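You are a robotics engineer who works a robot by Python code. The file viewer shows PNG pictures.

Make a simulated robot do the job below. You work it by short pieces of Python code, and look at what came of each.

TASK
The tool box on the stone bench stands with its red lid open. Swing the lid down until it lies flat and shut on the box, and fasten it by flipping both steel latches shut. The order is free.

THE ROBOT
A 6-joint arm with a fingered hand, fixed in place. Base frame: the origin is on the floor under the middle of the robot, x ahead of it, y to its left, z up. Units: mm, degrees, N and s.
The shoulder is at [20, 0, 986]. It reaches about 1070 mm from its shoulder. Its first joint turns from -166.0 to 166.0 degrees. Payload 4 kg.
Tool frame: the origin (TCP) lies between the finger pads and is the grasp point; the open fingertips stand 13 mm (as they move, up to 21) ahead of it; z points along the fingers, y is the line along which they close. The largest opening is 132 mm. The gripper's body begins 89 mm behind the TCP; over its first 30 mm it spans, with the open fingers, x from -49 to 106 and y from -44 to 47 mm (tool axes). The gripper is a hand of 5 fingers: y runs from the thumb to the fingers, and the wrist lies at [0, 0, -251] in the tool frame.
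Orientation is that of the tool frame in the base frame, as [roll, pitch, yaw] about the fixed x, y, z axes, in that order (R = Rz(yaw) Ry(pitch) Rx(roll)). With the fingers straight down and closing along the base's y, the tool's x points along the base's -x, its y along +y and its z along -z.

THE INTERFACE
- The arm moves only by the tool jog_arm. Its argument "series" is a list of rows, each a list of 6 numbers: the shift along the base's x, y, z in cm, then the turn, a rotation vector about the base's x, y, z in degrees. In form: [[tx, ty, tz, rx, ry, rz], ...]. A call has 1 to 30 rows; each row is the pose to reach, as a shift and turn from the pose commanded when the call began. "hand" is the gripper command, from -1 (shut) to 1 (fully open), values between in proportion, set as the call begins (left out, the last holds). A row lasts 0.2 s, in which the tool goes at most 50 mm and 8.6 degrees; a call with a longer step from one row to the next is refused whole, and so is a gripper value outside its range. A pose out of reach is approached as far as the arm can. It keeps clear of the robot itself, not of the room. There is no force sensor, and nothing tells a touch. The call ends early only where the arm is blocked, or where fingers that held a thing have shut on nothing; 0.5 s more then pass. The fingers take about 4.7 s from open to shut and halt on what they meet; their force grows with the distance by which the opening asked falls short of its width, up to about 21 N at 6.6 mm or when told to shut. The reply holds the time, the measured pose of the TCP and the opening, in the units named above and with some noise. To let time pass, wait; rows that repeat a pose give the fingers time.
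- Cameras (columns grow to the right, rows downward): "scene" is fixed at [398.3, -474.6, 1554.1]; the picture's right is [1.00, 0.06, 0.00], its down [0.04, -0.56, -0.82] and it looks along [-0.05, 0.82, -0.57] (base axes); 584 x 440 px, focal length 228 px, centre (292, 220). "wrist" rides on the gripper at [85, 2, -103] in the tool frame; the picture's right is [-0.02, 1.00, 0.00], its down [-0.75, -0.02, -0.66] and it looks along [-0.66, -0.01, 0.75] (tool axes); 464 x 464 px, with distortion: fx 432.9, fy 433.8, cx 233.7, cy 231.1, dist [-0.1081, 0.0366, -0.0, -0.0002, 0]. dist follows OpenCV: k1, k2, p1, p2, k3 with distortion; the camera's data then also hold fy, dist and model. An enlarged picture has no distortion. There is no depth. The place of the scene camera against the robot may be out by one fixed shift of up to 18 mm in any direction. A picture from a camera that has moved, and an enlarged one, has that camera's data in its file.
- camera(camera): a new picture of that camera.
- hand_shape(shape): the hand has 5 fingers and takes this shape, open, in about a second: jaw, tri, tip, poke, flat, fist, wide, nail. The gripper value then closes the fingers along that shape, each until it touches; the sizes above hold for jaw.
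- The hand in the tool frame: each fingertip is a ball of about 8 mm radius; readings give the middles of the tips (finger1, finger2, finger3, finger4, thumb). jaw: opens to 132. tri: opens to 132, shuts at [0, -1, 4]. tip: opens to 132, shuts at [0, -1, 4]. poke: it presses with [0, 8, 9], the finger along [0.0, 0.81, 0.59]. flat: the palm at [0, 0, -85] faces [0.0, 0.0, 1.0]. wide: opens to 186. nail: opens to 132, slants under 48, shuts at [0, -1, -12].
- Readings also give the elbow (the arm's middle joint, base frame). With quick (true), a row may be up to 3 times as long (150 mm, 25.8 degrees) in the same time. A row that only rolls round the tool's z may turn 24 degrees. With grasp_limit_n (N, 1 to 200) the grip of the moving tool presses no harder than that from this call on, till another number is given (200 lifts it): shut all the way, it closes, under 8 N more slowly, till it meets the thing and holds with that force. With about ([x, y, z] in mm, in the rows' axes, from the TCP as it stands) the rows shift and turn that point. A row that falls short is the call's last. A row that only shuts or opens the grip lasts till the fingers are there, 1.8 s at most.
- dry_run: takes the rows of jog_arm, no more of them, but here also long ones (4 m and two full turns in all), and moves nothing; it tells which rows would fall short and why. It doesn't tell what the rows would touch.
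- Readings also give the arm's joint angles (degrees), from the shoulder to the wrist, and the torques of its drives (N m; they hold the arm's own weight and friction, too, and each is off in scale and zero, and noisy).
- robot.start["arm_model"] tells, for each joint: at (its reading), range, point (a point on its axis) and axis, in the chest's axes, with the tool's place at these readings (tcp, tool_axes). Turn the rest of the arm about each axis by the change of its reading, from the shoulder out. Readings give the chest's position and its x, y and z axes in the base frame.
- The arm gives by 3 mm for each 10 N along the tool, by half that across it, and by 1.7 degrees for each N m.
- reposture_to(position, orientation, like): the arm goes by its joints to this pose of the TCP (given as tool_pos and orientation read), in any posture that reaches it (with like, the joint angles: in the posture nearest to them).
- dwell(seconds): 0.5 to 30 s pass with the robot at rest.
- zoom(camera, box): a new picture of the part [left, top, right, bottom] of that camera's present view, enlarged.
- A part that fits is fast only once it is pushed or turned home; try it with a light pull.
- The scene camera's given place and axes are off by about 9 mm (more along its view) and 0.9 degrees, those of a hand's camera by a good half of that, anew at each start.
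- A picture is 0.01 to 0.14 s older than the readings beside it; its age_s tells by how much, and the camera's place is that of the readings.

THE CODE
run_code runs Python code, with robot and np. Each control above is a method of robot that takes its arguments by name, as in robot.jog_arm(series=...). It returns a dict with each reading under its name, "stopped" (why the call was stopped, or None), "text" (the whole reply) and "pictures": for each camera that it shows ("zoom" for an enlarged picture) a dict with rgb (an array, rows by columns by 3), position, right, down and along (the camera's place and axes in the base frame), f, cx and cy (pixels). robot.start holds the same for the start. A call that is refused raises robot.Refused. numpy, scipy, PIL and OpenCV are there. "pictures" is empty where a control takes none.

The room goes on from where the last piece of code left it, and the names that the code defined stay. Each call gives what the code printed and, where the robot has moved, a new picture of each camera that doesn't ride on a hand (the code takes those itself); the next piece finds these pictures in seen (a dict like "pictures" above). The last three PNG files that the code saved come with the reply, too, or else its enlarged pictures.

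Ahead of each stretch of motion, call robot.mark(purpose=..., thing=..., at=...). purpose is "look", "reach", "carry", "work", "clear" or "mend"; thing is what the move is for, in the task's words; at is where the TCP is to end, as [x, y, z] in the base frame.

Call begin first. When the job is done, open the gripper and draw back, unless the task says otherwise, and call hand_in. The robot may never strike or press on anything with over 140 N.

Request:
begin()

```text
The code runs in /workdir/runs/start0.
time_s: 0.0
tool_pos: [229.6, 299.9, 1314.6]
orientation: [-180.0, 0.0, 180.0]
finger_gap: 131.8
shape: jaw
fingertips: [[35.0, 74.2, 5.6], [11.4, 74.0, 5.6], [-11.6, 73.4, 4.8], [-34.9, 74.1, 5.7], [-0.2, -76.0, 2.6]]
joint angles: [-55.0, -1.3, 0.0, 77.3, -0.2, 104.0, -34.7]
joint torques: [-0.51, -9.9, 0.49, -7.53, 0.05, -0.03, 0.03]
elbow: [33.8, 24.7, 1440.8]
chest position: [-0.9, 0.8, 985.8]
chest axes: [[1.0, -0.0002, 0.0], [0.0002, 1.0, 0.0], [0.0, 0.0, 1.0]]
at 0 s; pictures: scene
```

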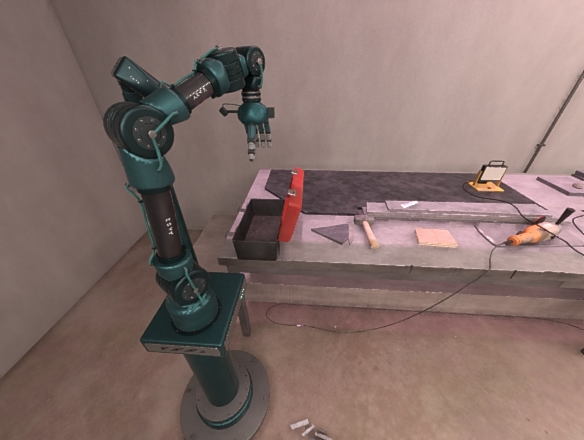

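```python
import json
from PIL import Image
s=robot.start
print({k:v for k,v in s.items() if k not in('pictures',)})
for k,v in s['pictures'].items(): print(k,{a:b for a,b in v.items() if a!='rgb'})
z=robot.zoom(camera='scene',box=[215,155,335,275])
Z0=z['pictures']['zoom']
print({a:b for a,b in Z0.items() if a!='rgb'},Z0['rgb'].shape)
Image.fromarray(Z0['rgb']).save('z0.png')
w=robot.camera(camera='wrist')
W0=w['pictures']['wrist']
print({a:b for a,b in W0.items() if a!='rgb'})
Image.fromarray(W0['rgb']).resize((928,928),Image.LANCZOS).save('w0.png')
```

```text
{'stopped': None, 'text': 'time_s: 0.0\ntool_pos: [229.6, 299.9, 1314.6]\norientation: [-180.0, 0.0, 180.0]\nfinger_gap: 131.8\nshape: jaw\nfingertips: [[35.0, 74.2, 5.6], [11.4, 74.0, 5.6], [-11.6, 73.4, 4.8], [-34.9, 74.1, 5.7], [-0.2, -76.0, 2.6]]\njoint angles: [-55.0, -1.3, 0.0, 77.3, -0.2, 104.0, -34.7]\njoint torques: [-0.51, -9.9, 0.49, -7.53, 0.05, -0.03, 0.03]\nelbow: [33.8, 24.7, 1440.8]\nchest position: [-0.9, 0.8, 985.8]\nchest axes: [[1.0, -0.0002, 0.0], [0.0002, 1.0, 0.0], [0.0, 0.0, 1.0]]', 'time_s': 0.0, 'tool_pos': [229.6, 299.9, 1314.6], 'orientation': [-180.0, 0.0, 180.0], 'finger_gap': 131.8, 'shape': 'jaw', 'fingertips': [[35.0, 74.2, 5.6], [11.4, 74.0, 5.6], [-11.6, 73.4, 4.8], [-34.9, 74.1, 5.7], [-0.2, -76.0, 2.6]], 'joint angles': [-55.0, -1.3, 0.0, 77.3, -0.2, 104.0, -34.7], 'joint torques': [-0.51, -9.9, 0.49, -7.53, 0.05, -0.03, 0.03], 'elbow': [33.8, 24.7, 1440.8], 'chest position': [-0.9, 0.8, 985.8], 'chest axes': [[1.0, -0.0002, 0.0], [0.0002, 1.0, 0.0], [0.0, 0.0, 1.0]], 'arm_model': {'at': [-55.04, -1.32, 0.0, 77.33, -0.2, 103.98, -34.75], 'range': [[-164.0, 164.0], [-84.0, 118.0], [0.0, 0.0], [2.0, 147.0], [-84.0, 84.0], [-115.0, 115.0], [-172.0, 172.0]], 'point': [[20.0, 0.0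, -176.1], [20.0, 0.0, 0.0], [18.2, -2.6, 136.4], [37.1, 24.5, 455.5], [183.5, 233.8, 560.7], [230.0, 300.8, 581.0], [230.0, 300.8, 511.0]], 'axis': [[0.0, 0.0, -1.0], [-0.8195, 0.5731, 0.0], [0.0, 0.0, 0.0], [-0.8195, 0.5731, 0.0], [0.1385, 0.1981, -0.9703], [-0.8215, 0.5702, -0.0009], [0.0008, -0.0004, -1.0]], 'slides': [False, False, False, False, False, False, False], 'tcp': [230.2, 300.7, 329.7], 'tool_axes': [[-1.0, 0.0003, -0.0008], [0.0003, 1.0, -0.0004], [0.0008, -0.0004, -1.0]]}}
scene {'position': array([ 398.3, -474.6, 1554.1]), 'right': array([0.9979, 0.0649, 0.    ]), 'down': array([ 0.0367, -0.5641, -0.8249]), 'along': array([-0.0536,  0.8232, -0.5653]), 'f': 228.2, 'cx': 292.0, 'cy': 220.0, 'age_s': 0.075}
wrist {'position': array([ 145.5,  303. , 1417.7]), 'right': array([ 0.023 ,  0.9998, -0.0021]), 'down': array([ 0.7515, -0.0159,  0.6595]), 'along': array([ 0.6593, -0.0168, -0.7517]), 'f': 432.9, 'cx': 233.7, 'cy': 231.1, 'fy': 433.8, 'dist': array([-0.1081,  0.0366, -0.    , -0.0002,  0.    ]), 'model': 'radial', 'age_s': 0.046}
{'position': array([ 398.3, -474.6, 1554.1]), 'right': array([0.9979, 0.0649, 0.    ]), 'down': array([ 0.0367, -0.5641, -0.8249]), 'along': array([-0.0536,  0.8232, -0.5653]), 'f': 836.9, 'cx': 354.3, 'cy': 238.3, 'age_s': 0.075} (440, 584, 3)
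{'position': array([ 145.5,  303. , 1417.7]), 'right': array([ 0.023 ,  0.9998, -0.0021]), 'down': array([ 0.7515, -0.0159,  0.6595]), 'along': array([ 0.6593, -0.0168, -0.7517]), 'f': 432.9, 'cx': 233.7, 'cy': 231.1, 'fy': 433.8, 'dist': array([-0.1081,  0.0366, -0.    , -0.0002,  0.    ]), 'model': 'radial', 'age_s': 0.046}
at 0 s; pictures: z0.png, w0.png
```

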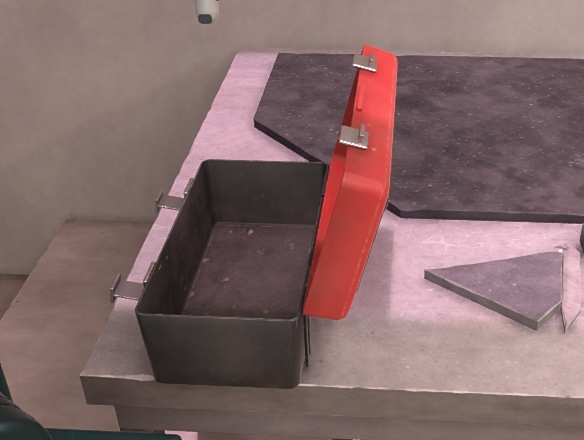

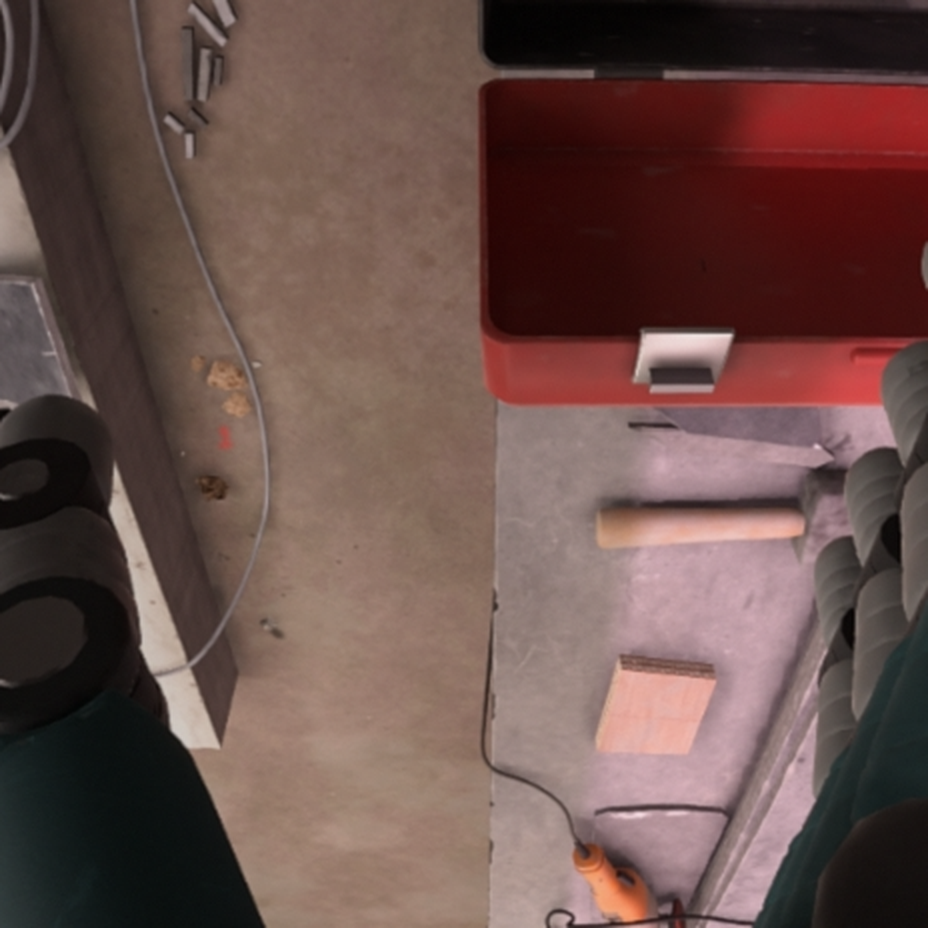

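```python
def zm(box,name,cam='scene',sc=2):
    z=robot.zoom(camera=cam,box=box)['pictures']['zoom']
    im=Image.fromarray(z['rgb']); im=im.resize((im.width*sc,im.height*sc),Image.LANCZOS); im.save(name)
    print(name,{a:b for a,b in z.items() if a in('f','cx','cy')},z['rgb'].shape)
    return z
Z1=zm([222,195,286,243],'z1.png')
Z2=zm([266,160,330,208],'z2.png')
Z3=zm([215,190,312,263],'z3.png')
```

```text
z1.png {'f': 2082.7, 'cx': 638.8, 'cy': 229.1} (440, 584, 3)
z2.png {'f': 2082.7, 'cx': 237.2, 'cy': 548.5} (440, 584, 3)
z3.png {'f': 1374.2, 'cx': 463.6, 'cy': 180.9} (440, 584, 3)
at 0 s; pictures: z1.png, z2.png, z3.png
```

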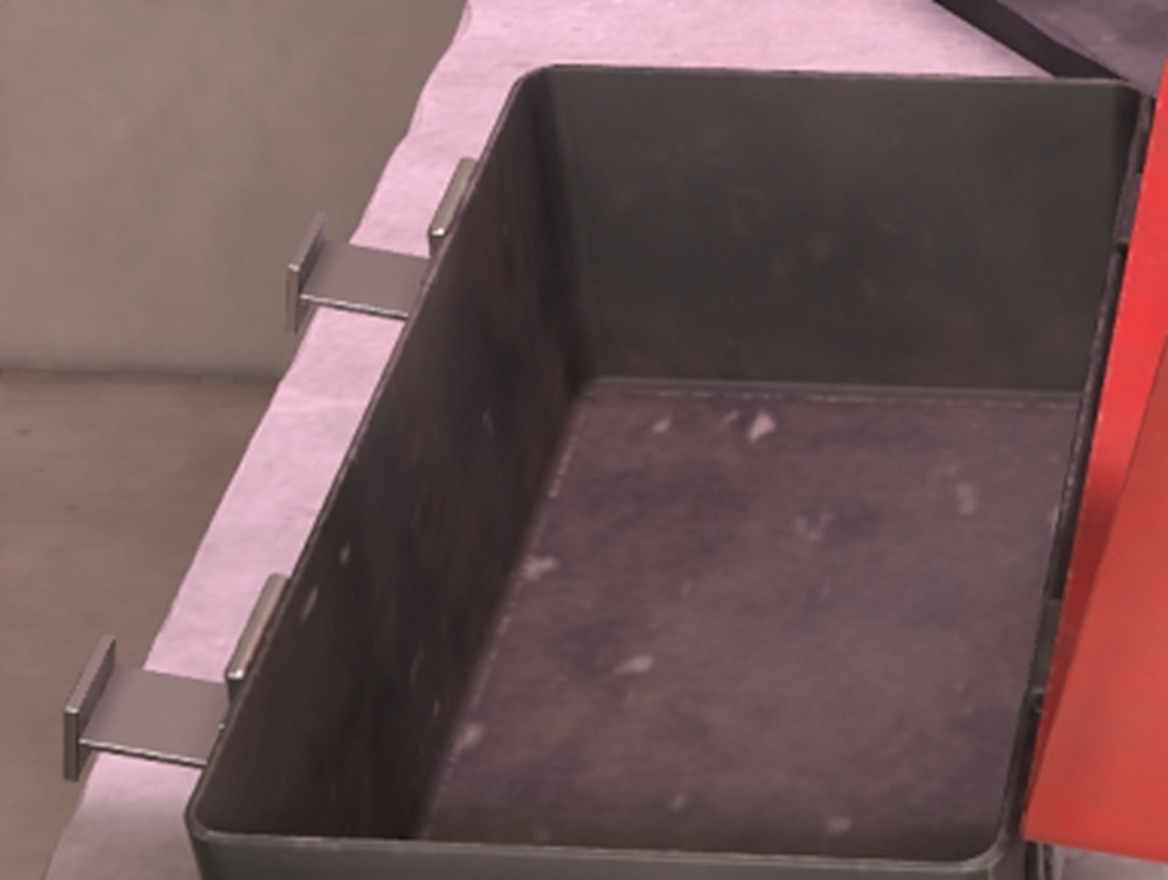

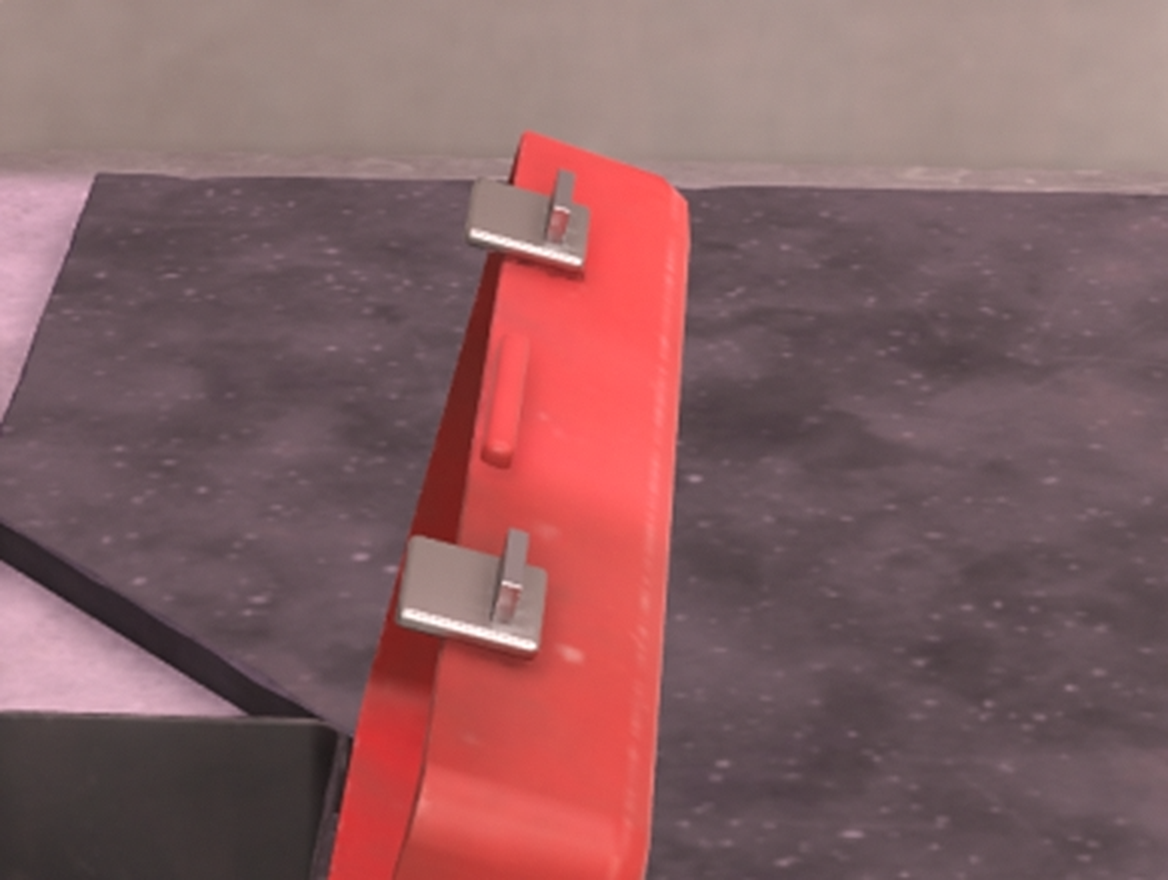

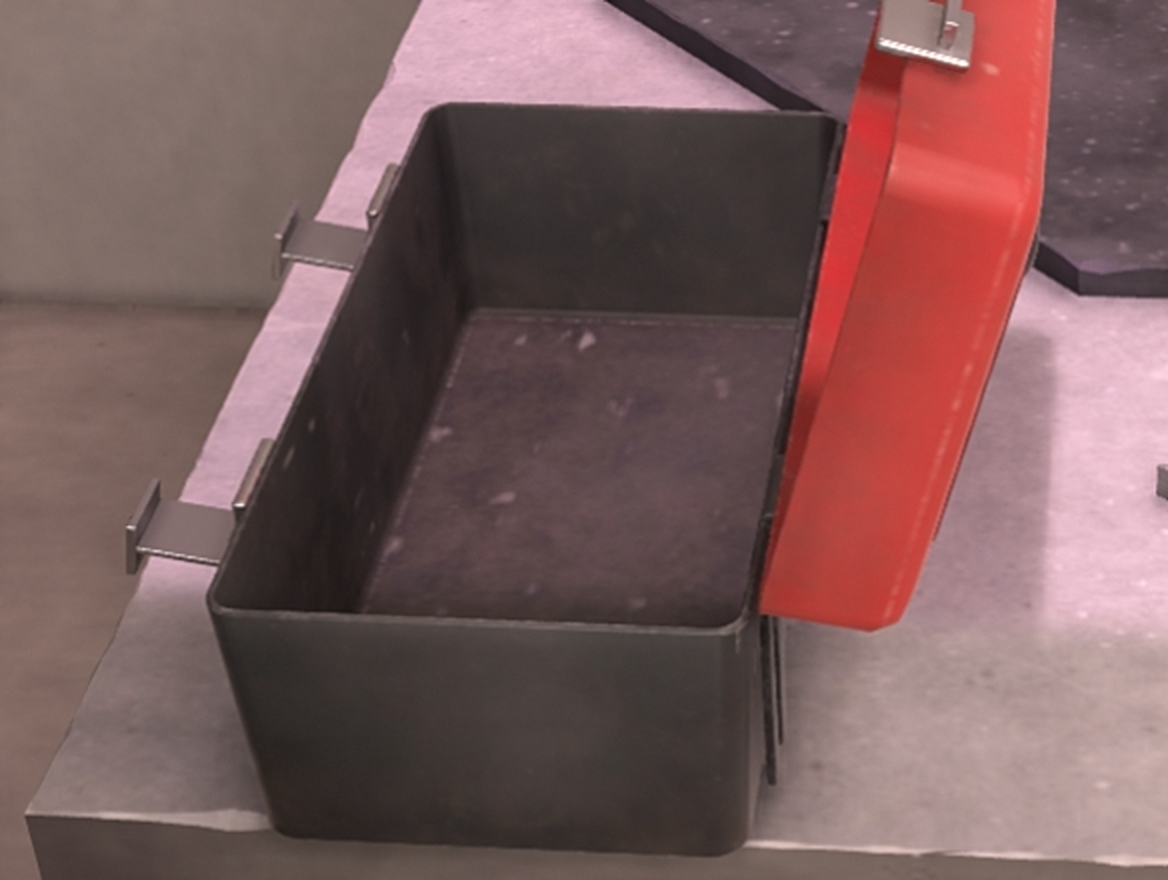

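```python
import cv2
def ray(c,u,v):
    fx=c['f']; fy=c.get('fy',fx)
    if 'dist' in c and c['dist'] is not None:
        K=np.array([[fx,0,c['cx']],[0,fy,c['cy']],[0,0,1]])
        x,y=cv2.undistortPoints(np.array([[[u,v]]],float),K,np.array(c['dist'],float))[0,0]
    else: x,y=(u-c['cx'])/fx,(v-c['cy'])/fy
    d=c['along']+x*c['right']+y*c['down']
    return np.array(c['position'],float),d/np.linalg.norm(d)
def proj(c,P):
    P=np.atleast_2d(P)-c['position']
    x=P@c['right'];y=P@c['down'];z=P@c['along'];x=x/z;y=y/z
    if 'dist' in c and c['dist'] is not None:
        k1,k2,p1,p2,k3=c['dist'];r=x*x+y*y;f=1+k1*r+k2*r*r+k3*r**3
        x,y=x*f+2*p1*x*y+p2*(r+2*x*x),y*f+p1*(r+2*y*y)+2*p2*x*y
    return np.c_[c['cx']+c['f']*x,c['cy']+c.get('fy',c['f'])*y]
def tri(*rs):
    A=np.zeros((3,3));b=np.zeros(3)
    for o,d in rs:
        M=np.eye(3)-np.outer(d,d);A+=M;b+=M@o
    p=np.linalg.solve(A,b)
    return p.round(1),[round(float(np.linalg.norm(np.cross(p-o,d))),1) for o,d in rs]
def onp(r,ax,val):
    o,d=r;return (o+d*(val-o[ax])/d[ax]).round(1)
def R2(c,u,v): return ray(c,u/2,v/2)
print('keeper prot near',tri(R2(W0,641,329),R2(Z2,400,607)))
print('keeper prot far',tri(R2(W0,733,329),R2(Z2,412,538)))
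print('keeper top near',tri(R2(W0,634,383),R2(Z2,541,638)))
print('keeper top far',tri(R2(W0,722,383),R2(Z2,547,568)))
print('hinge near',tri(R2(W0,595,73),R2(Z1,1040,690)))
print('hinge far',tri(R2(W0,663,73),R2(Z1,1053,602)))
S0=robot.start['pictures']['scene']
print('wood',tri(R2(W0,597,752),ray(S0,458,245)))
print('mallet end',tri(R2(W0,598,527),ray(S0,376,246)))
WZ=zm([220,0,464,244],'wz.png','wrist')
Z4=zm([220,90,310,170],'z4.png')
```

```text
keeper prot near (array([ 331.8,  366.1, 1115.9]), [6.6, 6.6])
keeper prot far (array([ 332. ,  403.8, 1115.1]), [7.3, 7.3])
keeper top near (array([ 363.7,  367.3, 1108.9]), [6.8, 6.8])
keeper top far (array([ 363.7,  405.8, 1108. ]), [7.9, 7.9])
hinge near (array([290.7, 367.9, 906.1]), [9.1, 9.1])
hinge far (array([290.3, 406.5, 906.2]), [9.7, 9.7])
wood (array([1169.4,  445.4,  817.9]), [9.0, 9.0])
mallet end (array([762.4, 416.3, 808.6]), [4.8, 4.8])
wz.png {'f': 779.9, 'cx': 25.3, 'cy': 439.6} (464, 464, 3)
z4.png {'f': 1255.3, 'cx': 440.5, 'cy': 715.0} (440, 584, 3)
at 0 s; pictures: wz.png, z4.png
```

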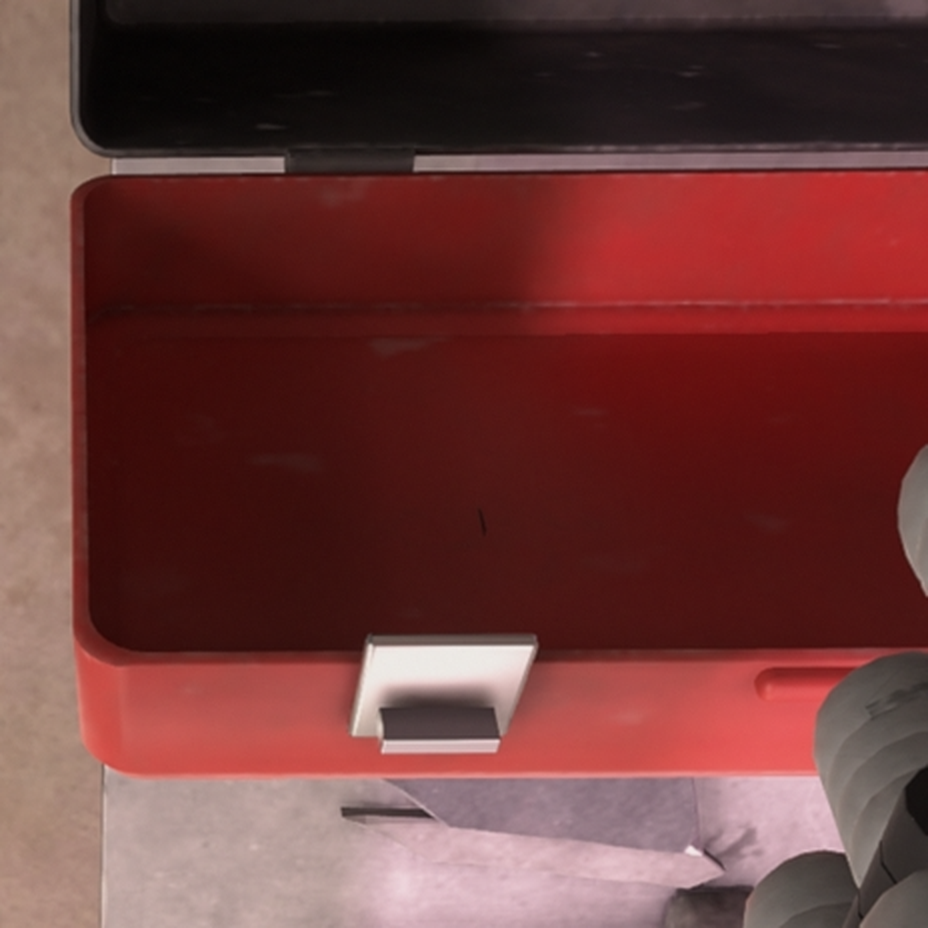

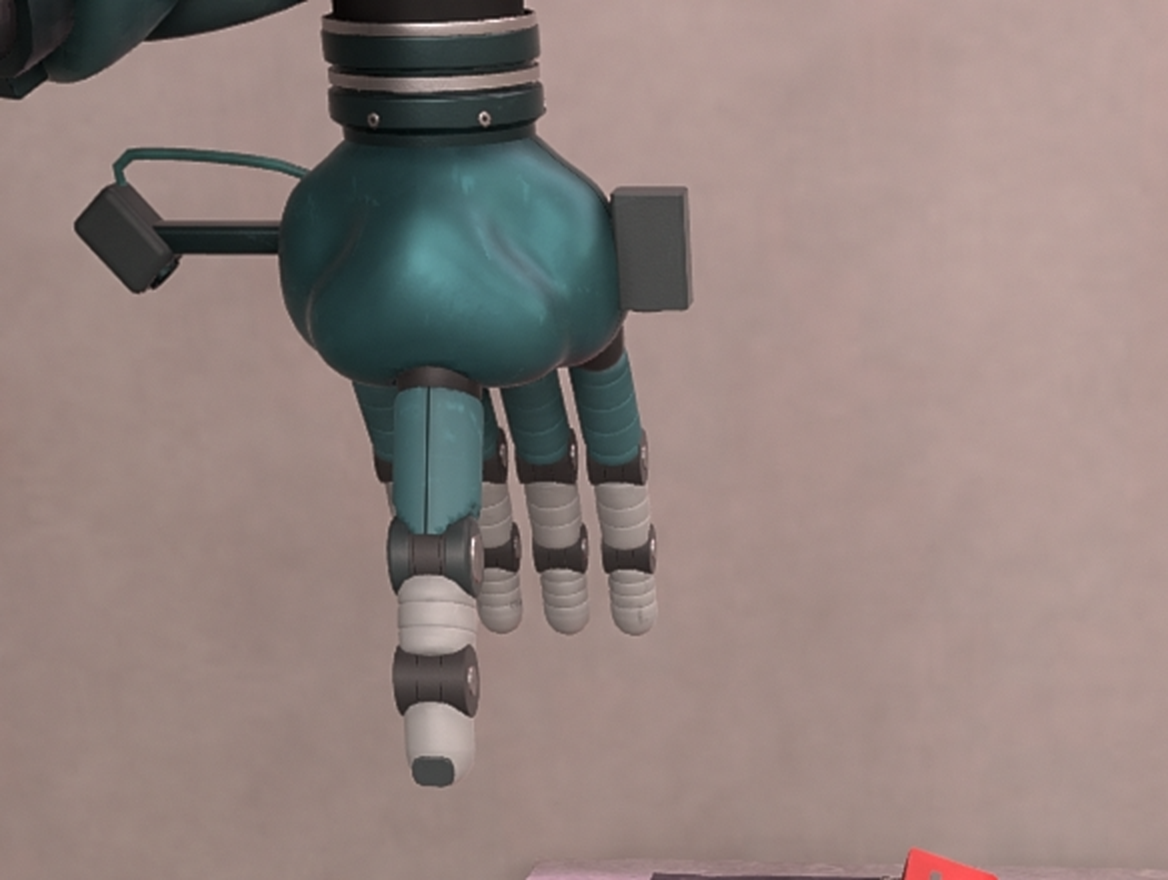

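```python
from scipy.spatial.transform import Rotation as Rot
def RM(o): return Rot.from_euler('xyz',o,degrees=True).as_matrix()
def tips(s): return np.array(s['tool_pos'])+np.array(s['fingertips'])@RM(s['orientation']).T
T=tips(robot.start);print(T)
print(proj(Z4,T)*2)
print(proj(W0,T)*2)
print(proj(WZ,T)*2)
print(proj(Z4,[W0['position']])*2)
print(proj(S0,[[20,0,986],[20,0,810],[20,0,0],[0,0,0],[37.1,24.5,1441.5]]))
Z5=zm([130,240,290,440],'z5.png')
```

```text
[[ 194.6  374.1 1309. ]
 [ 218.2  373.9 1309. ]
 [ 241.2  373.3 1309.8]
 [ 264.5  374.  1308.9]
 [ 229.8  223.9 1312. ]]
[[442.32571854 589.17633807]
 [511.37787509 590.65938374]
 [578.53998385 590.04749422]
 [647.75130164 593.46044795]
 [453.28837025 731.73822759]]
[[997.31889056 198.86062242]
 [941.83411894 343.43223759]
 [896.22161551 460.07661333]
 [860.72827405 550.39578981]
 [ -6.12225689 430.74391572]]
[[1051.5761743   382.88731315]
 [ 934.46215346  658.42435198]
 [ 843.61368229  875.28180714]
 [ 775.84384358 1041.46743656]
 [-829.29679086  820.86290514]]
[[187.70219688 277.70753567]]
[[183.93240073 278.29417728]
 [196.86151722 311.15917471]
 [230.64456037 397.03353646]
 [227.16653557 396.75669901]
 [140.42033654 126.7027621 ]]
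z5.png {'f': 502.1, 'cx': 472.4, 'cy': -44.0} (440, 584, 3)
at 0 s; pictures: z5.png
```

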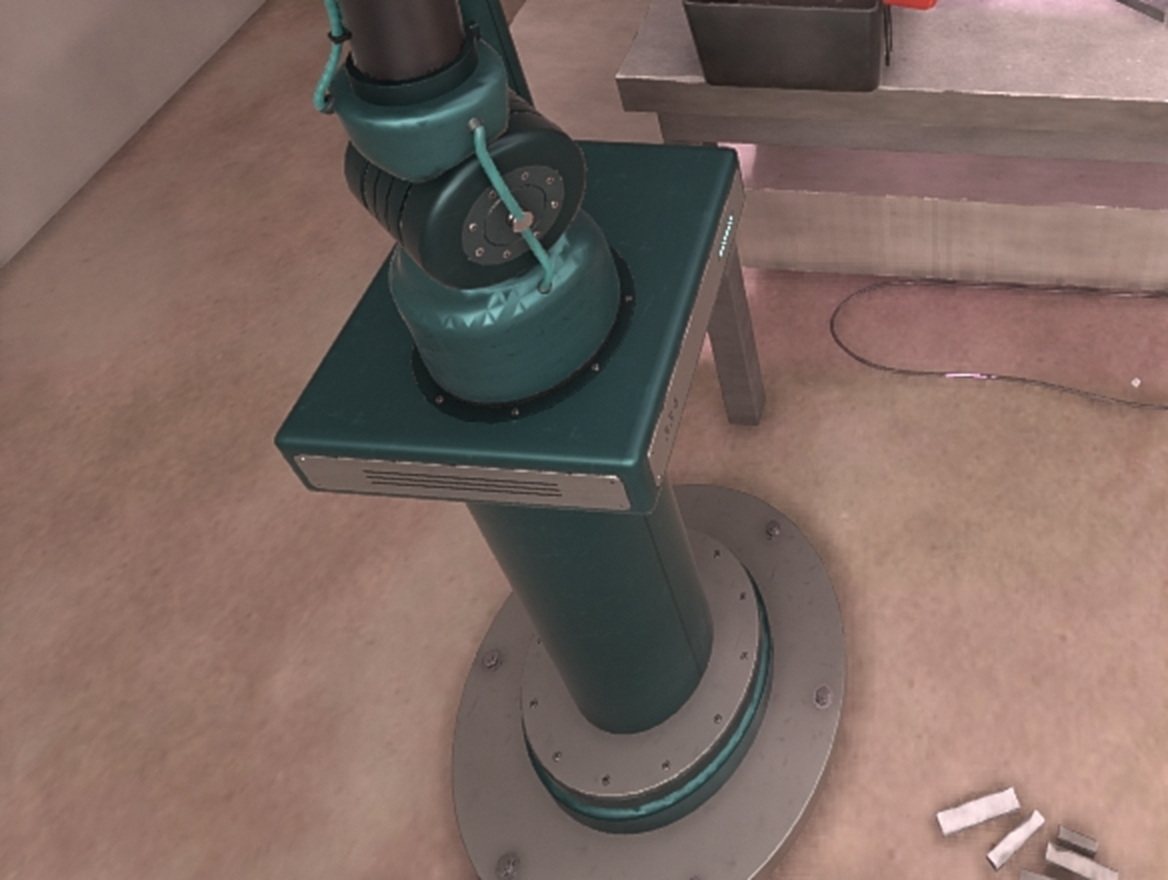

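```python
from scipy.optimize import least_squares
def fixc(c,kind,x):
    c=dict(c);B=np.c_[c['right'],c['down'],c['along']]
    d=x[0:6] if kind=='s' else x[6:12]
    c['position']=np.array(c['position'])+B@d[:3]
    B2=B@Rot.from_rotvec(d[3:6],degrees=True).as_matrix()
    c['right'],c['down'],c['along']=B2.T
    return c
# box frame: origin on hinge axis at box middle; a: toward back(+x), b: +y, c: up
P0=dict(xh=290,yc=480,zh=910,psi=0,th=103,D=195,L=175,H=115,bl=95,kw=19,k0=-10,k1=22,kr=205,g=5,bh=95,hw=19,zr=0,
        la=-245,lc=-30,lw=19,tw=22,t0=-10,t1=10,pa=-202,pc=-12,pw=19,kn=217,kc=12,knw=13)
names=list(P0)
def W(p,a,b,c):
    s,co=np.sin(np.radians(p['psi'])),np.cos(np.radians(p['psi']))
    return np.array([p['xh']+a*co-b*s,p['yc']+a*s+b*co,p['zh']+c])
def Lid(p,r,b,h,th=None):
    t=np.radians(p['th'] if th is None else th)
    return W(p,-r*np.cos(t)+h*np.sin(t),b,r*np.sin(t)+h*np.cos(t))
OBS=[]
def ob(c,k,u,v,f,s=2.): OBS.append((c,k,np.array([u,v])/2,f,s/2))
for i,(u,v) in {1:(501,611),2:(567,612),3:(634,613),4:(437,757)}.items(): ob(Z4,'s',u,v,lambda p,i=i,T=T.copy():T[i],4)
ob(WZ,'w',368,635,lambda p:Lid(p,p['kr'],-p['bl']-p['kw'],p['k0']))
ob(WZ,'w',537,635,lambda p:Lid(p,p['kr'],-p['bl']+p['kw'],p['k0']))
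ob(WZ,'w',353,736,lambda p:Lid(p,p['kr'],-p['bl']-p['kw'],p['k1']))
ob(WZ,'w',507,736,lambda p:Lid(p,p['kr'],-p['bl']+p['kw'],p['k1']))
ob(Z2,'s',398,608,lambda p:Lid(p,p['kr'],-p['bl']-p['kw'],p['k0']),4)
ob(Z2,'s',411,535,lambda p:Lid(p,p['kr'],-p['bl']+p['kw'],p['k0']),4)
ob(Z2,'s',542,642,lambda p:Lid(p,p['kr'],-p['bl']-p['kw'],p['k1']),4)
ob(Z2,'s',549,567,lambda p:Lid(p,p['kr'],-p['bl']+p['kw'],p['k1']),4)
ob(Z2,'s',467,231,lambda p:Lid(p,p['kr'],p['bl']-p['kw'],p['k0']),4)
ob(Z2,'s',476,178,lambda p:Lid(p,p['kr'],p['bl']+p['kw'],p['k0']),4)
ob(Z2,'s',586,259,lambda p:Lid(p,p['kr'],p['bl']-p['kw'],p['k1']),4)
ob(Z2,'s',592,206,lambda p:Lid(p,p['kr'],p['bl']+p['kw'],p['k1']),4)
ob(WZ,'w',285,162,lambda p:W(p,0,-p['bh']-p['hw'],0),4)
ob(WZ,'w',414,161,lambda p:W(p,0,-p['bh']+p['hw'],0),4)
ob(Z1,'s',1037,699,lambda p:W(p,0,-p['bh']-p['hw'],0),6)
ob(Z1,'s',1053,608,lambda p:W(p,0,-p['bh']+p['hw'],0),6)
ob(Z1,'s',1122,247,lambda p:W(p,0,p['bh']-p['hw'],0),6)
ob(Z1,'s',1134,182,lambda p:W(p,0,p['bh']+p['hw'],0),6)
# line observations (point in picture lies on 3D line)
LOB=[]
def lo(c,k,u,v,f,s=2.): LOB.append((c,k,np.array([u,v])/2,f,s/2))
fr=lambda p:(W(p,-p['D'],-100,p['zr']),W(p,-p['D'],100,p['zr']))
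for u,v in[(207,765),(408,319),(505,105)]: lo(Z1,'s',u,v,fr,3)
ne=lambda p:(W(p,-150,-p['L'],p['zr']),W(p,0,-p['L'],p['zr']))
for u,v in[(250,613),(700,633)]: lo(Z3,'s',u,v,ne,2)
for u,v in[(71,10),(71,110)]: lo(WZ,'w',u,v,ne,2)
fa=lambda p:(W(p,-150,p['L'],p['zr']),W(p,0,p['L'],p['zr']))
for u,v in[(570,64),(1100,78)]: lo(Z1,'s',u,v,fa,3)
ba=lambda p:(W(p,-p['g'],-100,p['zr']),W(p,-p['g'],100,p['zr']))
for u,v in[(130,157),(900,151)]: lo(WZ,'w',u,v,ba,2)
for u,v in[(1010,810),(1066,510)]: lo(Z1,'s',u,v,ba,5)
li=lambda p:(Lid(p,p['D'],-100,0),Lid(p,p['D'],100,0))
for u,v in[(150,663),(740,660)]: lo(WZ,'w',u,v,li,3)
for u,v in[(432,720),(463,510),(498,280)]: lo(Z2,'s',u,v,li,3)
bo=lambda p:(W(p,-150,-p['L'],-p['H']),W(p,0,-p['L'],-p['H']))
for u,v in[(310,837),(700,855)]: lo(Z3,'s',u,v,bo,2)
# levers
ob(Z1,'s',84,739,lambda p:W(p,p['la'],-p['bl']-p['lw'],p['lc']),4)
ob(Z1,'s',302,294,lambda p:W(p,p['la'],p['bl']-p['lw'],p['lc']),4)
ob(Z1,'s',78,711,lambda p:W(p,p['la'],-p['bl']-p['tw'],p['lc']+p['t1']),4)
ob(Z1,'s',115,636,lambda p:W(p,p['la'],-p['bl']+p['tw'],p['lc']+p['t1']),4)
ob(Z1,'s',78,781,lambda p:W(p,p['la'],-p['bl']-p['tw'],p['lc']+p['t0']),8)
ob(Z1,'s',299,266,lambda p:W(p,p['la'],p['bl']-p['tw'],p['lc']+p['t1']),4)
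ob(Z1,'s',326,213,lambda p:W(p,p['la'],p['bl']+p['tw'],p['lc']+p['t1']),4)
ob(Z1,'s',296,333,lambda p:W(p,p['la'],p['bl']-p['tw'],p['lc']+p['t0']),8)
ob(Z1,'s',228,676,lambda p:W(p,p['pa'],-p['bl']-p['pw'],p['pc']),4)
ob(Z1,'s',272,574,lambda p:W(p,p['pa'],-p['bl']+p['pw'],p['pc']),4)
ob(Z1,'s',429,232,lambda p:W(p,p['pa'],p['bl']-p['pw'],p['pc']),4)
ob(Z1,'s',461,158,lambda p:W(p,p['pa'],p['bl']+p['pw'],p['pc']),4)
PRI=[lambda p:(p['tw']-p['lw']-1)/1.5,lambda p:p['zr']/2]
def res(x):
    p=dict(zip(names,x[12:]));r=[x[0:3]/np.array([9,9,12]),x[3:6]/.6,x[6:9]/np.array([3,3,4]),x[9:12]/.35]
    for c,k,uv,f,s in OBS: r.append((proj(fixc(c,k,x),f(p))[0]-uv)/s)
    for c,k,uv,f,s in LOB:
        cc=fixc(c,k,x);A,B=f(p);o,d=ray(cc,*uv);n=np.cross(A-o,B-o);n/=np.linalg.norm(n);r.append([n@d*cc['f']/s])
    r.append([f(p) for f in PRI]); r.append([(p[n]-P0[n])/100 for n in names])
    return np.concatenate(r)
def fit(show=True):
    global X,p,names
    names=list(P0)
    sol=least_squares(res,np.r_[np.zeros(12),[P0[n] for n in names]]);X=sol.x;p=dict(zip(names,X[12:]))
    sd=np.sqrt(np.diag(np.linalg.inv(sol.jac.T@sol.jac)))
    print(X[:12].round(2),'cost',sol.cost)
    print({n:(round(p[n],1),round(s,1)) for n,s in zip(names,sd[12:])})
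    if show: print(sol.fun[12:-len(names)].round(1))
np.set_printoptions(suppress=True,linewidth=170,legacy='1.25')
fit()
```

```text
[-0.93 -2.92 10.49  0.47  0.25  0.12 -0.38 -0.11 -4.73  0.68 -0.2  -0.48] cost 25.116307790416265
{'xh': (288.8, 2.1), 'yc': (496.7, 4.6), 'zh': (915.2, 5.6), 'psi': (-0.3, 0.3), 'th': (104.7, 0.3), 'D': (204.1, 2.7), 'L': (195.7, 2.3), 'H': (113.8, 2.2), 'bl': (110.1, 1.4), 'kw': (18.6, 0.3), 'k0': (-12.3, 0.7), 'k1': (21.4, 0.7), 'kr': (209.3, 2.8), 'g': (2.0, 0.8), 'bh': (110.5, 1.6), 'hw': (19.6, 0.8), 'zr': (-2.5, 1.0), 'la': (-252.3, 3.2), 'lc': (-30.0, 1.9), 'lw': (15.4, 1.4), 'tw': (16.5, 0.9), 't0': (-12.5, 2.3), 't1': (9.9, 1.5), 'pa': (-208.7, 2.7), 'pc': (-2.2, 1.3), 'pw': (22.1, 0.9), 'kn': (217.0, 100.0), 'kc': (12.0, 100.0), 'knw': (13.0, 100.0)}
[-0.8  0.3 -0.3 -0.2  0.4  0.4  0.4 -0.7  1.6  1.5  1.   1.  -1.6 -0.3 -1.  -0.7 -0.4 -0.2 -0.4 -0.5 -0.2  1.   0.2  1.  -0.9 -0.5 -0.9 -0.3 -0.3  0.8 -0.4  0.8  0.
  0.6 -0.1  0.5  1.  -0.3  1.2 -0.4  0.9 -0.4  1.  -0.6 -0.3 -0.1  0.3  0.1 -0.6 -0.  -0.4 -0.2  1.4 -0.2 -0.3  0.5 -0.1 -0.1  1.4 -0.3 -0.5 -0.2  0.   0.2  0.1 -0.
  0.5  0.   0.7  0.5  0.6  0.1  0.4 -0.2 -0.   0.6 -0.5  0.3  1.1 -1.2 -1.3  1.   1.   0.1 -0.4 -0.5  0.1 -0.1  0.  -1.3]
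at 0 s; pictures: none, as the robot has not moved
```

```python
def sr(c,u,v): return ray(fixc(c,'s',X),u/2,v/2)
def wr(c,u,v): return ray(fixc(c,'w',X),u/2,v/2)
def toLid(P,th=None):
    t=np.radians(p['th'] if th is None else th);s,co=np.sin(np.radians(p['psi'])),np.cos(np.radians(p['psi']))
    d=np.array(P)-[p['xh'],p['yc'],p['zh']];a=d[0]*co+d[1]*s;b=-d[0]*s+d[1]*co;c=d[2]
    return np.array([-a*np.cos(t)+c*np.sin(t),b,a*np.sin(t)+c*np.cos(t)]).round(1)
for uv in[(762,612),(870,631),(903,617),(1035,205),(890,165)]: print(uv,toLid(onp(sr(Z3,*uv),1,305)))
print('bench corner',onp(sr(Z3,27,815),2,801),onp(sr(Z3,420,0),2,801))
print('thing behind',onp(sr(Z3,773,785),2,801),onp(sr(Z3,782,745),2,801))
R0=RM([180,0,180])
CMD=[np.array([230.,300,1315]),R0.copy()]
def Rt(t,yaw=0): return Rot.from_euler('z',yaw,degrees=True).as_matrix()@Rot.from_euler('y',t-90,degrees=True).as_matrix()@Rot.from_euler('z',-90,degrees=True).as_matrix()@R0
def rows(poses): return [list(map(float,np.r_[(P-CMD[0])/10,Rot.from_matrix(R@CMD[1].T).as_rotvec(degrees=True)])) for P,R in poses]
def go(poses,**k):
    global LAST
    r=robot.jog_arm(series=rows(poses),**k);LAST=r
    CMD[0],CMD[1]=np.array(poses[-1][0],float),poses[-1][1]
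    print(r['text']);print('stopped',r['stopped'],'err',(np.array(r['tool_pos'])-CMD[0]).round(1),Rot.from_matrix(RM(r['orientation'])@CMD[1].T).as_rotvec(degrees=True).round(2))
    return r
def ease(n): 
    s=np.arange(1,n+1)/n; return s*s*(3-2*s)
def slerp(Ra,Rb,s): return Rot.from_rotvec(Rot.from_matrix(Rb@Ra.T).as_rotvec()*s).as_matrix()@Ra
pl=[(Lid(p,270,0,27),Rt(105))]+[(Lid(p,190,0,27,t),Rt(t)) for t in(105,80,55,30,6)]+[(np.array([40,497,950]),Rt(15)),(np.array([50,607,920]),Rt(20)),(np.array([85,607,990]),Rt(20)),(np.array([20,387,920]),Rt(20)),(np.array([85,387,990]),Rt(20))]
print(robot.dry_run(series=rows(pl))['text'])
Z6=zm([262,205,322,265],'z6.png')
```

```text
(762, 612) [   5.5 -191.7    1.9]
(870, 631) [   8.8 -191.4   41.5]
(903, 617) [  18.7 -191.4   51.3]
(1035, 205) [ 198.3 -191.1   49.2]
(890, 165) [ 199.2 -191.4    0.3]
bench corner [ -3.  307.7 801. ] [  -0.7 1020.6  801. ]
thing behind [287.2 342.7 801. ] [288.3 366.3 801. ]
would fall short: row 3, 4, 5, 6, 7, 8, 9, 10, 11 (row 3: joint 4 at its end (1 is at the shoulder); short by 51.0 mm and 17.0 degrees; no clear posture reaches the last pose from here)
fingertips at the last pose, as now bent (base frame): [[115.0, 423.0, 1058.0], [115.0, 400.0, 1058.0], [115.0, 376.0, 1058.0], [115.0, 353.0, 1058.0], [62.0, 388.0, 918.0]]
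z6.png {'f': 1673.8, 'cx': 292.0, 'cy': 110.0} (440, 584, 3)
at 0 s; pictures: scene, z6.png
```

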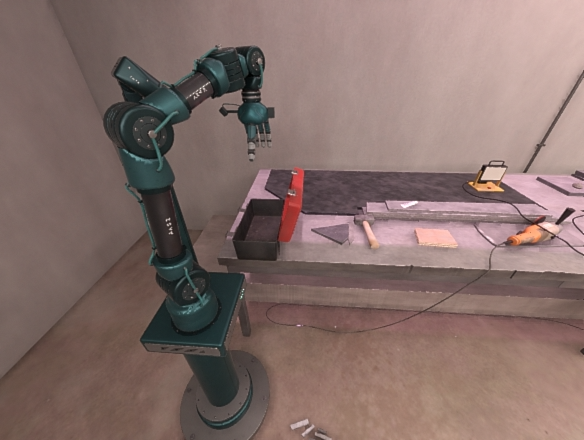

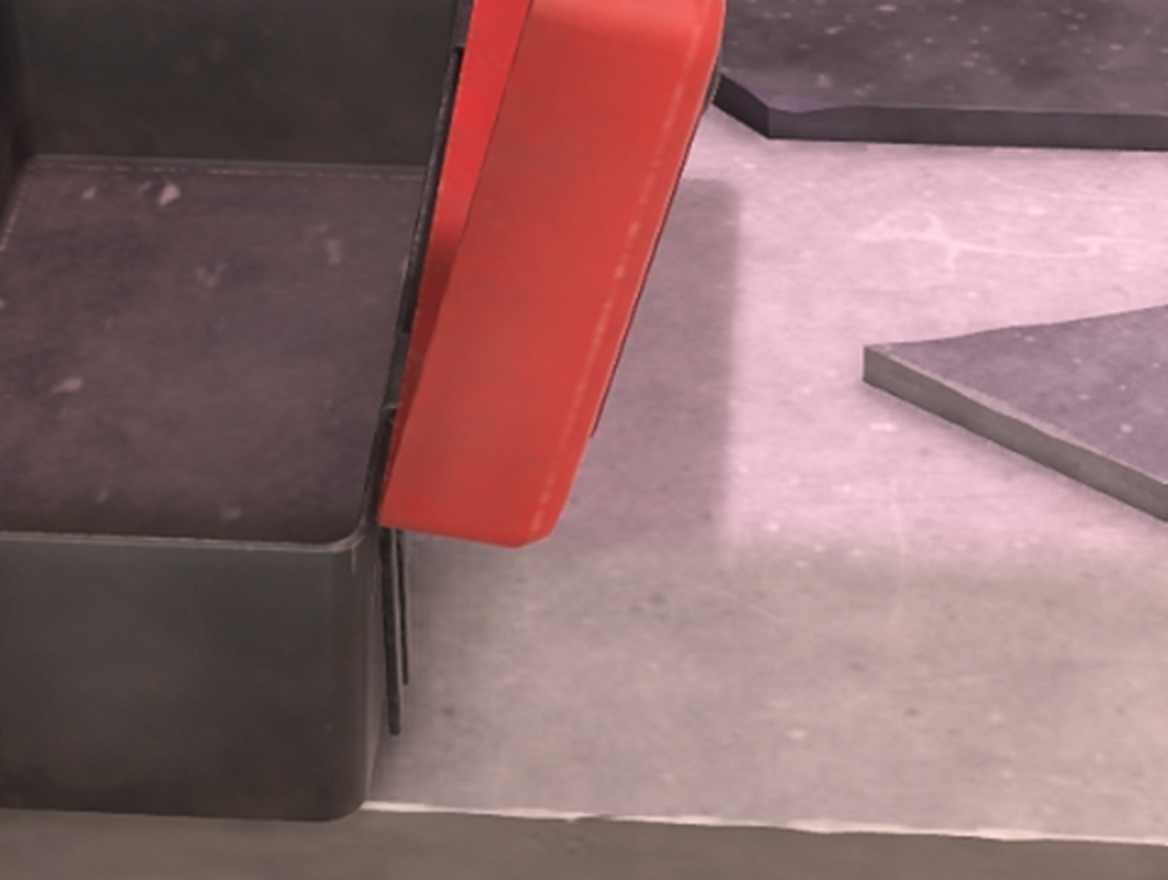

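```python
AM=robot.start['arm_model'];AT=np.array(AM['at']);PT=np.array(AM['point'])+[0,0,986];AX=np.array(AM['axis']);RG=np.array(AM['range'])
IDX=[0,1,3,4,5,6]
def fk(q,pts=False):
    R=np.eye(3);t=np.zeros(3);out=[]
    for qi,i in zip(q,IDX):
        out.append(R@PT[i]+t)
        Ri=Rot.from_rotvec(AX[i]/np.linalg.norm(AX[i])*(qi-AT[i]),degrees=True).as_matrix()
        t=t+R@(PT[i]-Ri@PT[i]);R=R@Ri
    P=R@(np.array(AM['tcp'])+[0,0,986])+t;RR=R@R0
    return (P,RR,np.array(out)) if pts else (P,RR)
def ik(P,R,q0=None,lim=False):
    q0=AT[IDX] if q0 is None else q0
    def f(q):
        a,b=fk(q);return np.r_[a-P,3*Rot.from_matrix(b@R.T).as_rotvec(degrees=True)]
    s=least_squares(f,np.clip(q0,RG[IDX,0]+.1,RG[IDX,1]-.1),bounds=(RG[IDX,0],RG[IDX,1]) if lim else(-np.inf,np.inf))
    return s.x,np.linalg.norm(s.fun)
q=None
for t in(105,95,85,75,65,55,45,35,25,15,5):
    q,e=ik(Lid(p,190,0,27,t),Rt(t),q);print(t,q.round(0),round(e,1))
for y in(387,497,607):
  for t in(90,75,60,45,30,15):
    print(y,t,[ (lambda r:(r[0].round(0).astype(int).tolist(),round(r[1])))(ik(np.array([60,y,930]),Rt(t,yaw),np.array([-85,20,110,0,45,0.]))) for yaw in(0,30)])
```

```text
105 [-57.  41.  51.  63. 104.  -6.] 0.0
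95 [-64.  38.  54.  84.  95. -20.] 0.0
85 [-70.  42.  43. 124.  84. -55.] 0.0
75 [-74.  59. -11. 157.  50. -89.] 0.0
65 [-83.  66. -32. 150.  33. -81.] 0.0
55 [-92.  72. -47. 143.  20. -74.] 0.0
45 [-100.   79.  -58.  135.    9.  -68.] 0.0
35 [-106.   87.  -66.  128.   -0.  -63.] 0.0
25 [-112.   96.  -71.  122.   -7.  -59.] 0.0
15 [-115.  105.  -74.  116.  -13.  -53.] 0.0
5 [-117.  114.  -75.  112.  -18.  -47.] 0.0
387 90 [([-84, 11, 128, 0, 41, 84], 0), ([-84, 11, 128, 0, 41, 54], 0)]
387 75 [([-98, 12, 129, 19, 39, 86], 0), ([-96, 9, 134, 16, 30, 57], 0)]
387 60 [([-110, 17, 129, 37, 38, 88], 0), ([-110, 10, 140, 32, 21, 66], 0)]
387 45 [([-119, 25, 129, 52, 38, 90], 0), ([-122, 17, 145, 47, 14, 78], 0)]
387 30 [([-125, 34, 129, 65, 38, 91], 0), ([-131, 28, 149, 60, 12, 93], 0)]
387 15 [([-128, 45, 127, 77, 39, 92], 0), ([-137, 42, 151, 71, 13, 107], 0)]
497 90 [([-85, 22, 110, 0, 48, 85], 0), ([-85, 22, 110, 0, 48, 55], 0)]
497 75 [([-96, 23, 111, 22, 46, 81], 0), ([-95, 20, 117, 17, 36, 54], 0)]
497 60 [([-106, 28, 110, 41, 43, 78], 0), ([-105, 21, 122, 32, 25, 58], 0)]
497 45 [([-113, 34, 109, 58, 40, 75], 0), ([-114, 25, 127, 47, 15, 66], 0)]
497 30 [([-118, 43, 107, 73, 37, 73], 0), ([-121, 33, 130, 61, 9, 76], 0)]
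497 15 [([-121, 52, 105, 87, 34, 72], 0), ([-126, 44, 132, 75, 7, 88], 0)]
607 90 [([-86, 34, 89, 0, 57, 86], 0), ([-86, 34, 89, 0, 57, 56], 0)]
607 75 [([-96, 35, 89, 26, 55, 74], 0), ([-94, 31, 96, 19, 45, 50], 0)]
607 60 [([-104, 40, 87, 49, 50, 64], 0), ([-102, 31, 102, 34, 32, 50], 0)]
607 45 [([-110, 46, 83, 68, 44, 57], 0), ([-109, 34, 107, 48, 20, 54], 0)]
607 30 [([-114, 54, 79, 84, 37, 51], 0), ([-115, 40, 110, 61, 10, 61], 0)]
607 15 [([-116, 63, 73, 97, 29, 48], 0), ([-118, 49, 111, 75, 4, 70], 0)]
at 0 s; pictures: none, as the robot has not moved
```

```python
def Rl(t,phi): return Rt(t)@Rot.from_euler('y',phi,degrees=True).as_matrix()
print(Rl(90,30).round(2))
for phi in(20,25,30,35):
    q=None;print('phi',phi)
    for th,t in[(105,100),(90,88),(75,75),(60,62),(45,49),(30,36),(15,23),(6,15),(2,35)]:
        q,e=ik(Lid(p,192,0,26,th),Rl(t,phi),q,True);print(th,t,q.round(0),round(e,1))
```

```text
[[-0.    1.    0.  ]
 [ 0.87  0.    0.5 ]
 [ 0.5   0.   -0.87]]
phi 20
105 100 [-41.  25.  81. -46.  59.  85.] 0.0
90 88 [-52.  14.  94. -18.  53.  68.] 0.0
75 75 [-67.   8. 104.   7.  44.  58.] 0.0
60 62 [-84.   7. 112.  29.  33.  57.] 0.0
45 49 [-99.  11. 118.  46.  24.  62.] 0.0
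30 36 [-110.   20.  123.   60.   17.   70.] 0.0
15 23 [-118.   33.  126.   72.   13.   81.] 0.0
6 15 [-121.   42.  127.   78.   12.   86.] 0.0
2 35 [-115.   30.  127.   60.   13.   85.] 0.0
phi 25
105 100 [-39.  23.  86. -45.  53.  82.] 0.0
90 88 [-50.  13.  98. -21.  47.  68.] 0.0
75 75 [-65.   6. 107.   3.  38.  60.] 0.0
60 62 [-82.   5. 115.  24.  27.  58.] 0.0
45 49 [-98.   9. 122.  43.  17.  63.] 0.0
30 36 [-110.   18.  128.   58.   11.   73.] 0.0
15 23 [-118.   31.  131.   71.    7.   84.] 0.0
6 15 [-121.   41.  131.   77.    7.   90.] 0.0
2 35 [-116.   29.  131.   59.    7.   88.] 0.0
phi 30
105 100 [-38.  22.  90. -45.  46.  79.] 0.0
90 88 [-48.  11. 101. -24.  40.  68.] 0.0
75 75 [-63.   5. 111.  -2.  31.  60.] 0.0
60 62 [-80.   3. 119.  20.  21.  59.] 0.0
45 49 [-97.   7. 126.  40.  11.  65.] 0.0
30 36 [-110.   16.  132.   56.    4.   75.] 0.0
15 23 [-118.   30.  135.   70.    1.   87.] 0.0
6 15 [-121.   40.  136.   77.    1.   94.] 0.0
2 35 [-116.   29.  135.   59.    0.   91.] 0.0
phi 35
105 100 [-36.  20.  94. -45.  40.  77.] 0.0
90 88 [-46.  10. 105. -27.  34.  67.] 0.0
75 75 [-60.   3. 115.  -6.  25.  60.] 0.0
60 62 [-78.   1. 123.  15.  14.  59.] 0.0
45 49 [-95.   5. 130.  36.   4.  65.] 0.0
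30 36 [-109.   15.  135.   55.   -2.   77.] 0.0
15 23 [-118.   30.  139.   70.   -5.   90.] 0.0
6 15 [-121.   40.  140.   78.   -5.   98.] 0.0
2 35 [-116.   28.  139.   59.   -7.   94.] 0.0
at 0 s; pictures: none, as the robot has not moved
```

```python
Rg=Rl(103,20);Pg=Lid(p,196,0,26);Pp=Pg-60*Rg[:,2]
A,RA=CMD[0].copy(),CMD[1].copy()
C1=Pp-70*Rg[:,2]
path=[((1-s)**2*A+2*s*(1-s)*C1+s*s*Pp,slerp(RA,Rg,s)) for s in ease(18)]
d=robot.dry_run(series=rows(path))['text'];print(d)
if 'would fall short' not in d:
    robot.mark(purpose='reach',thing='red lid',at=Pg.round().tolist())
    go(path,hand=0.36)
    w=robot.camera(camera='wrist');W1=w['pictures']['wrist'];T1=tips(w);print(T1)
    Image.fromarray(W1['rgb']).resize((928,928),Image.LANCZOS).save('w1.png')
    Z7=zm([255,125,345,193],'z7.png')
```

```text
would fall short: row 14, 15, 16, 17, 18 (row 14: joint 4 at its end (1 is at the shoulder); short by 4.0 mm and 2.0 degrees; another posture of the arm reaches the last pose)
fingertips at the last pose, as now bent (base frame): [[450.0, 511.0, 1144.0], [449.0, 489.0, 1136.0], [447.0, 467.0, 1128.0], [445.0, 445.0, 1120.0], [302.0, 477.0, 1168.0]]
at 0 s; pictures: scene
```

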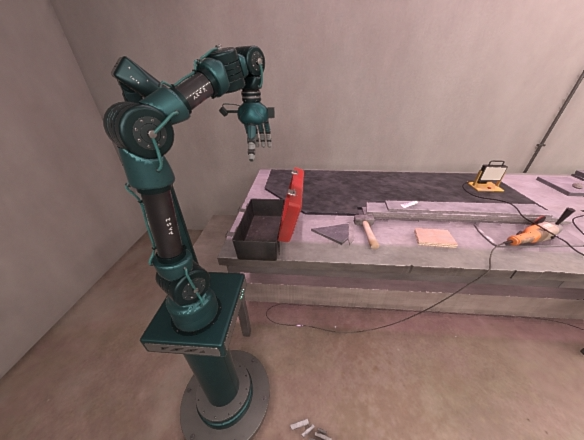

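```python
qa,_=ik(CMD[0],CMD[1]);qb,e=ik(Pp,Rg,np.array([-41,25,81,-46,59,85.]),True);print(qa,qb,e)
path=[fk(qa+(qb-qa)*s) for s in ease(18)]
for P,R in path: print(P.round(),R[:,2].round(2))
d=robot.dry_run(series=rows(path))['text'];print(d)
sw=[(Pg,Rg)]+[(Lid(p,196,0,26,th),Rl(t,20)) for th,t in[(90,90),(75,76),(60,62),(45,49),(30,36),(15,23),(6,15),(2,35)]]
print(robot.dry_run(series=rows(path+sw))['text'])
```

```text
[-55.00243923  -1.44218941  77.58181306  -0.20188791 103.85034404 -34.78561166] [-35.10102393  32.17294665  59.13054372 -83.77211232  66.21012178 120.90960354] 4.740382068469679e-13
[ 233.  302. 1314.] [ 0.  0. -1.]
[ 240.  309. 1311.] [ 0.02  0.   -1.  ]
[ 252.  320. 1307.] [ 0.03  0.01 -1.  ]
[ 266.  335. 1300.] [ 0.05  0.02 -1.  ]
[ 283.  351. 1292.] [ 0.07  0.04 -1.  ]
[ 300.  370. 1282.] [ 0.09  0.07 -0.99]
[ 317.  389. 1271.] [ 0.1   0.09 -0.99]
[ 332.  409. 1258.] [ 0.09  0.13 -0.99]
[ 346.  427. 1243.] [ 0.08  0.16 -0.98]
[ 357.  442. 1229.] [ 0.06  0.2  -0.98]
[ 365.  455. 1214.] [ 0.02  0.24 -0.97]
[ 371.  465. 1199.] [-0.02  0.27 -0.96]
[ 374.  471. 1186.] [-0.06  0.29 -0.95]
[ 376.  475. 1175.] [-0.11  0.31 -0.94]
[ 377.  476. 1166.] [-0.15  0.33 -0.93]
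[ 377.  476. 1159.] [-0.18  0.34 -0.92]
[ 377.  476. 1155.] [-0.2   0.34 -0.92]
[ 376.  476. 1153.] [-0.21  0.34 -0.92]
every row is in reach
fingertips at the last pose, as now bent (base frame): [[450.0, 511.0, 1144.0], [449.0, 489.0, 1136.0], [447.0, 467.0, 1128.0], [445.0, 445.0, 1120.0], [302.0, 477.0, 1168.0]]
would fall short: row 23, 24, 25, 26, 27 (row 23: the arm would meet the robot's body; short by 22.0 mm and 5.0 degrees; no clear posture reaches the last pose from here)
fingertips at the last pose, as now bent (base frame): [[131.0, 533.0, 1013.0], [137.0, 511.0, 1009.0], [144.0, 489.0, 1004.0], [150.0, 467.0, 999.0], [53.0, 500.0, 884.0]]
at 0 s; pictures: scene
```

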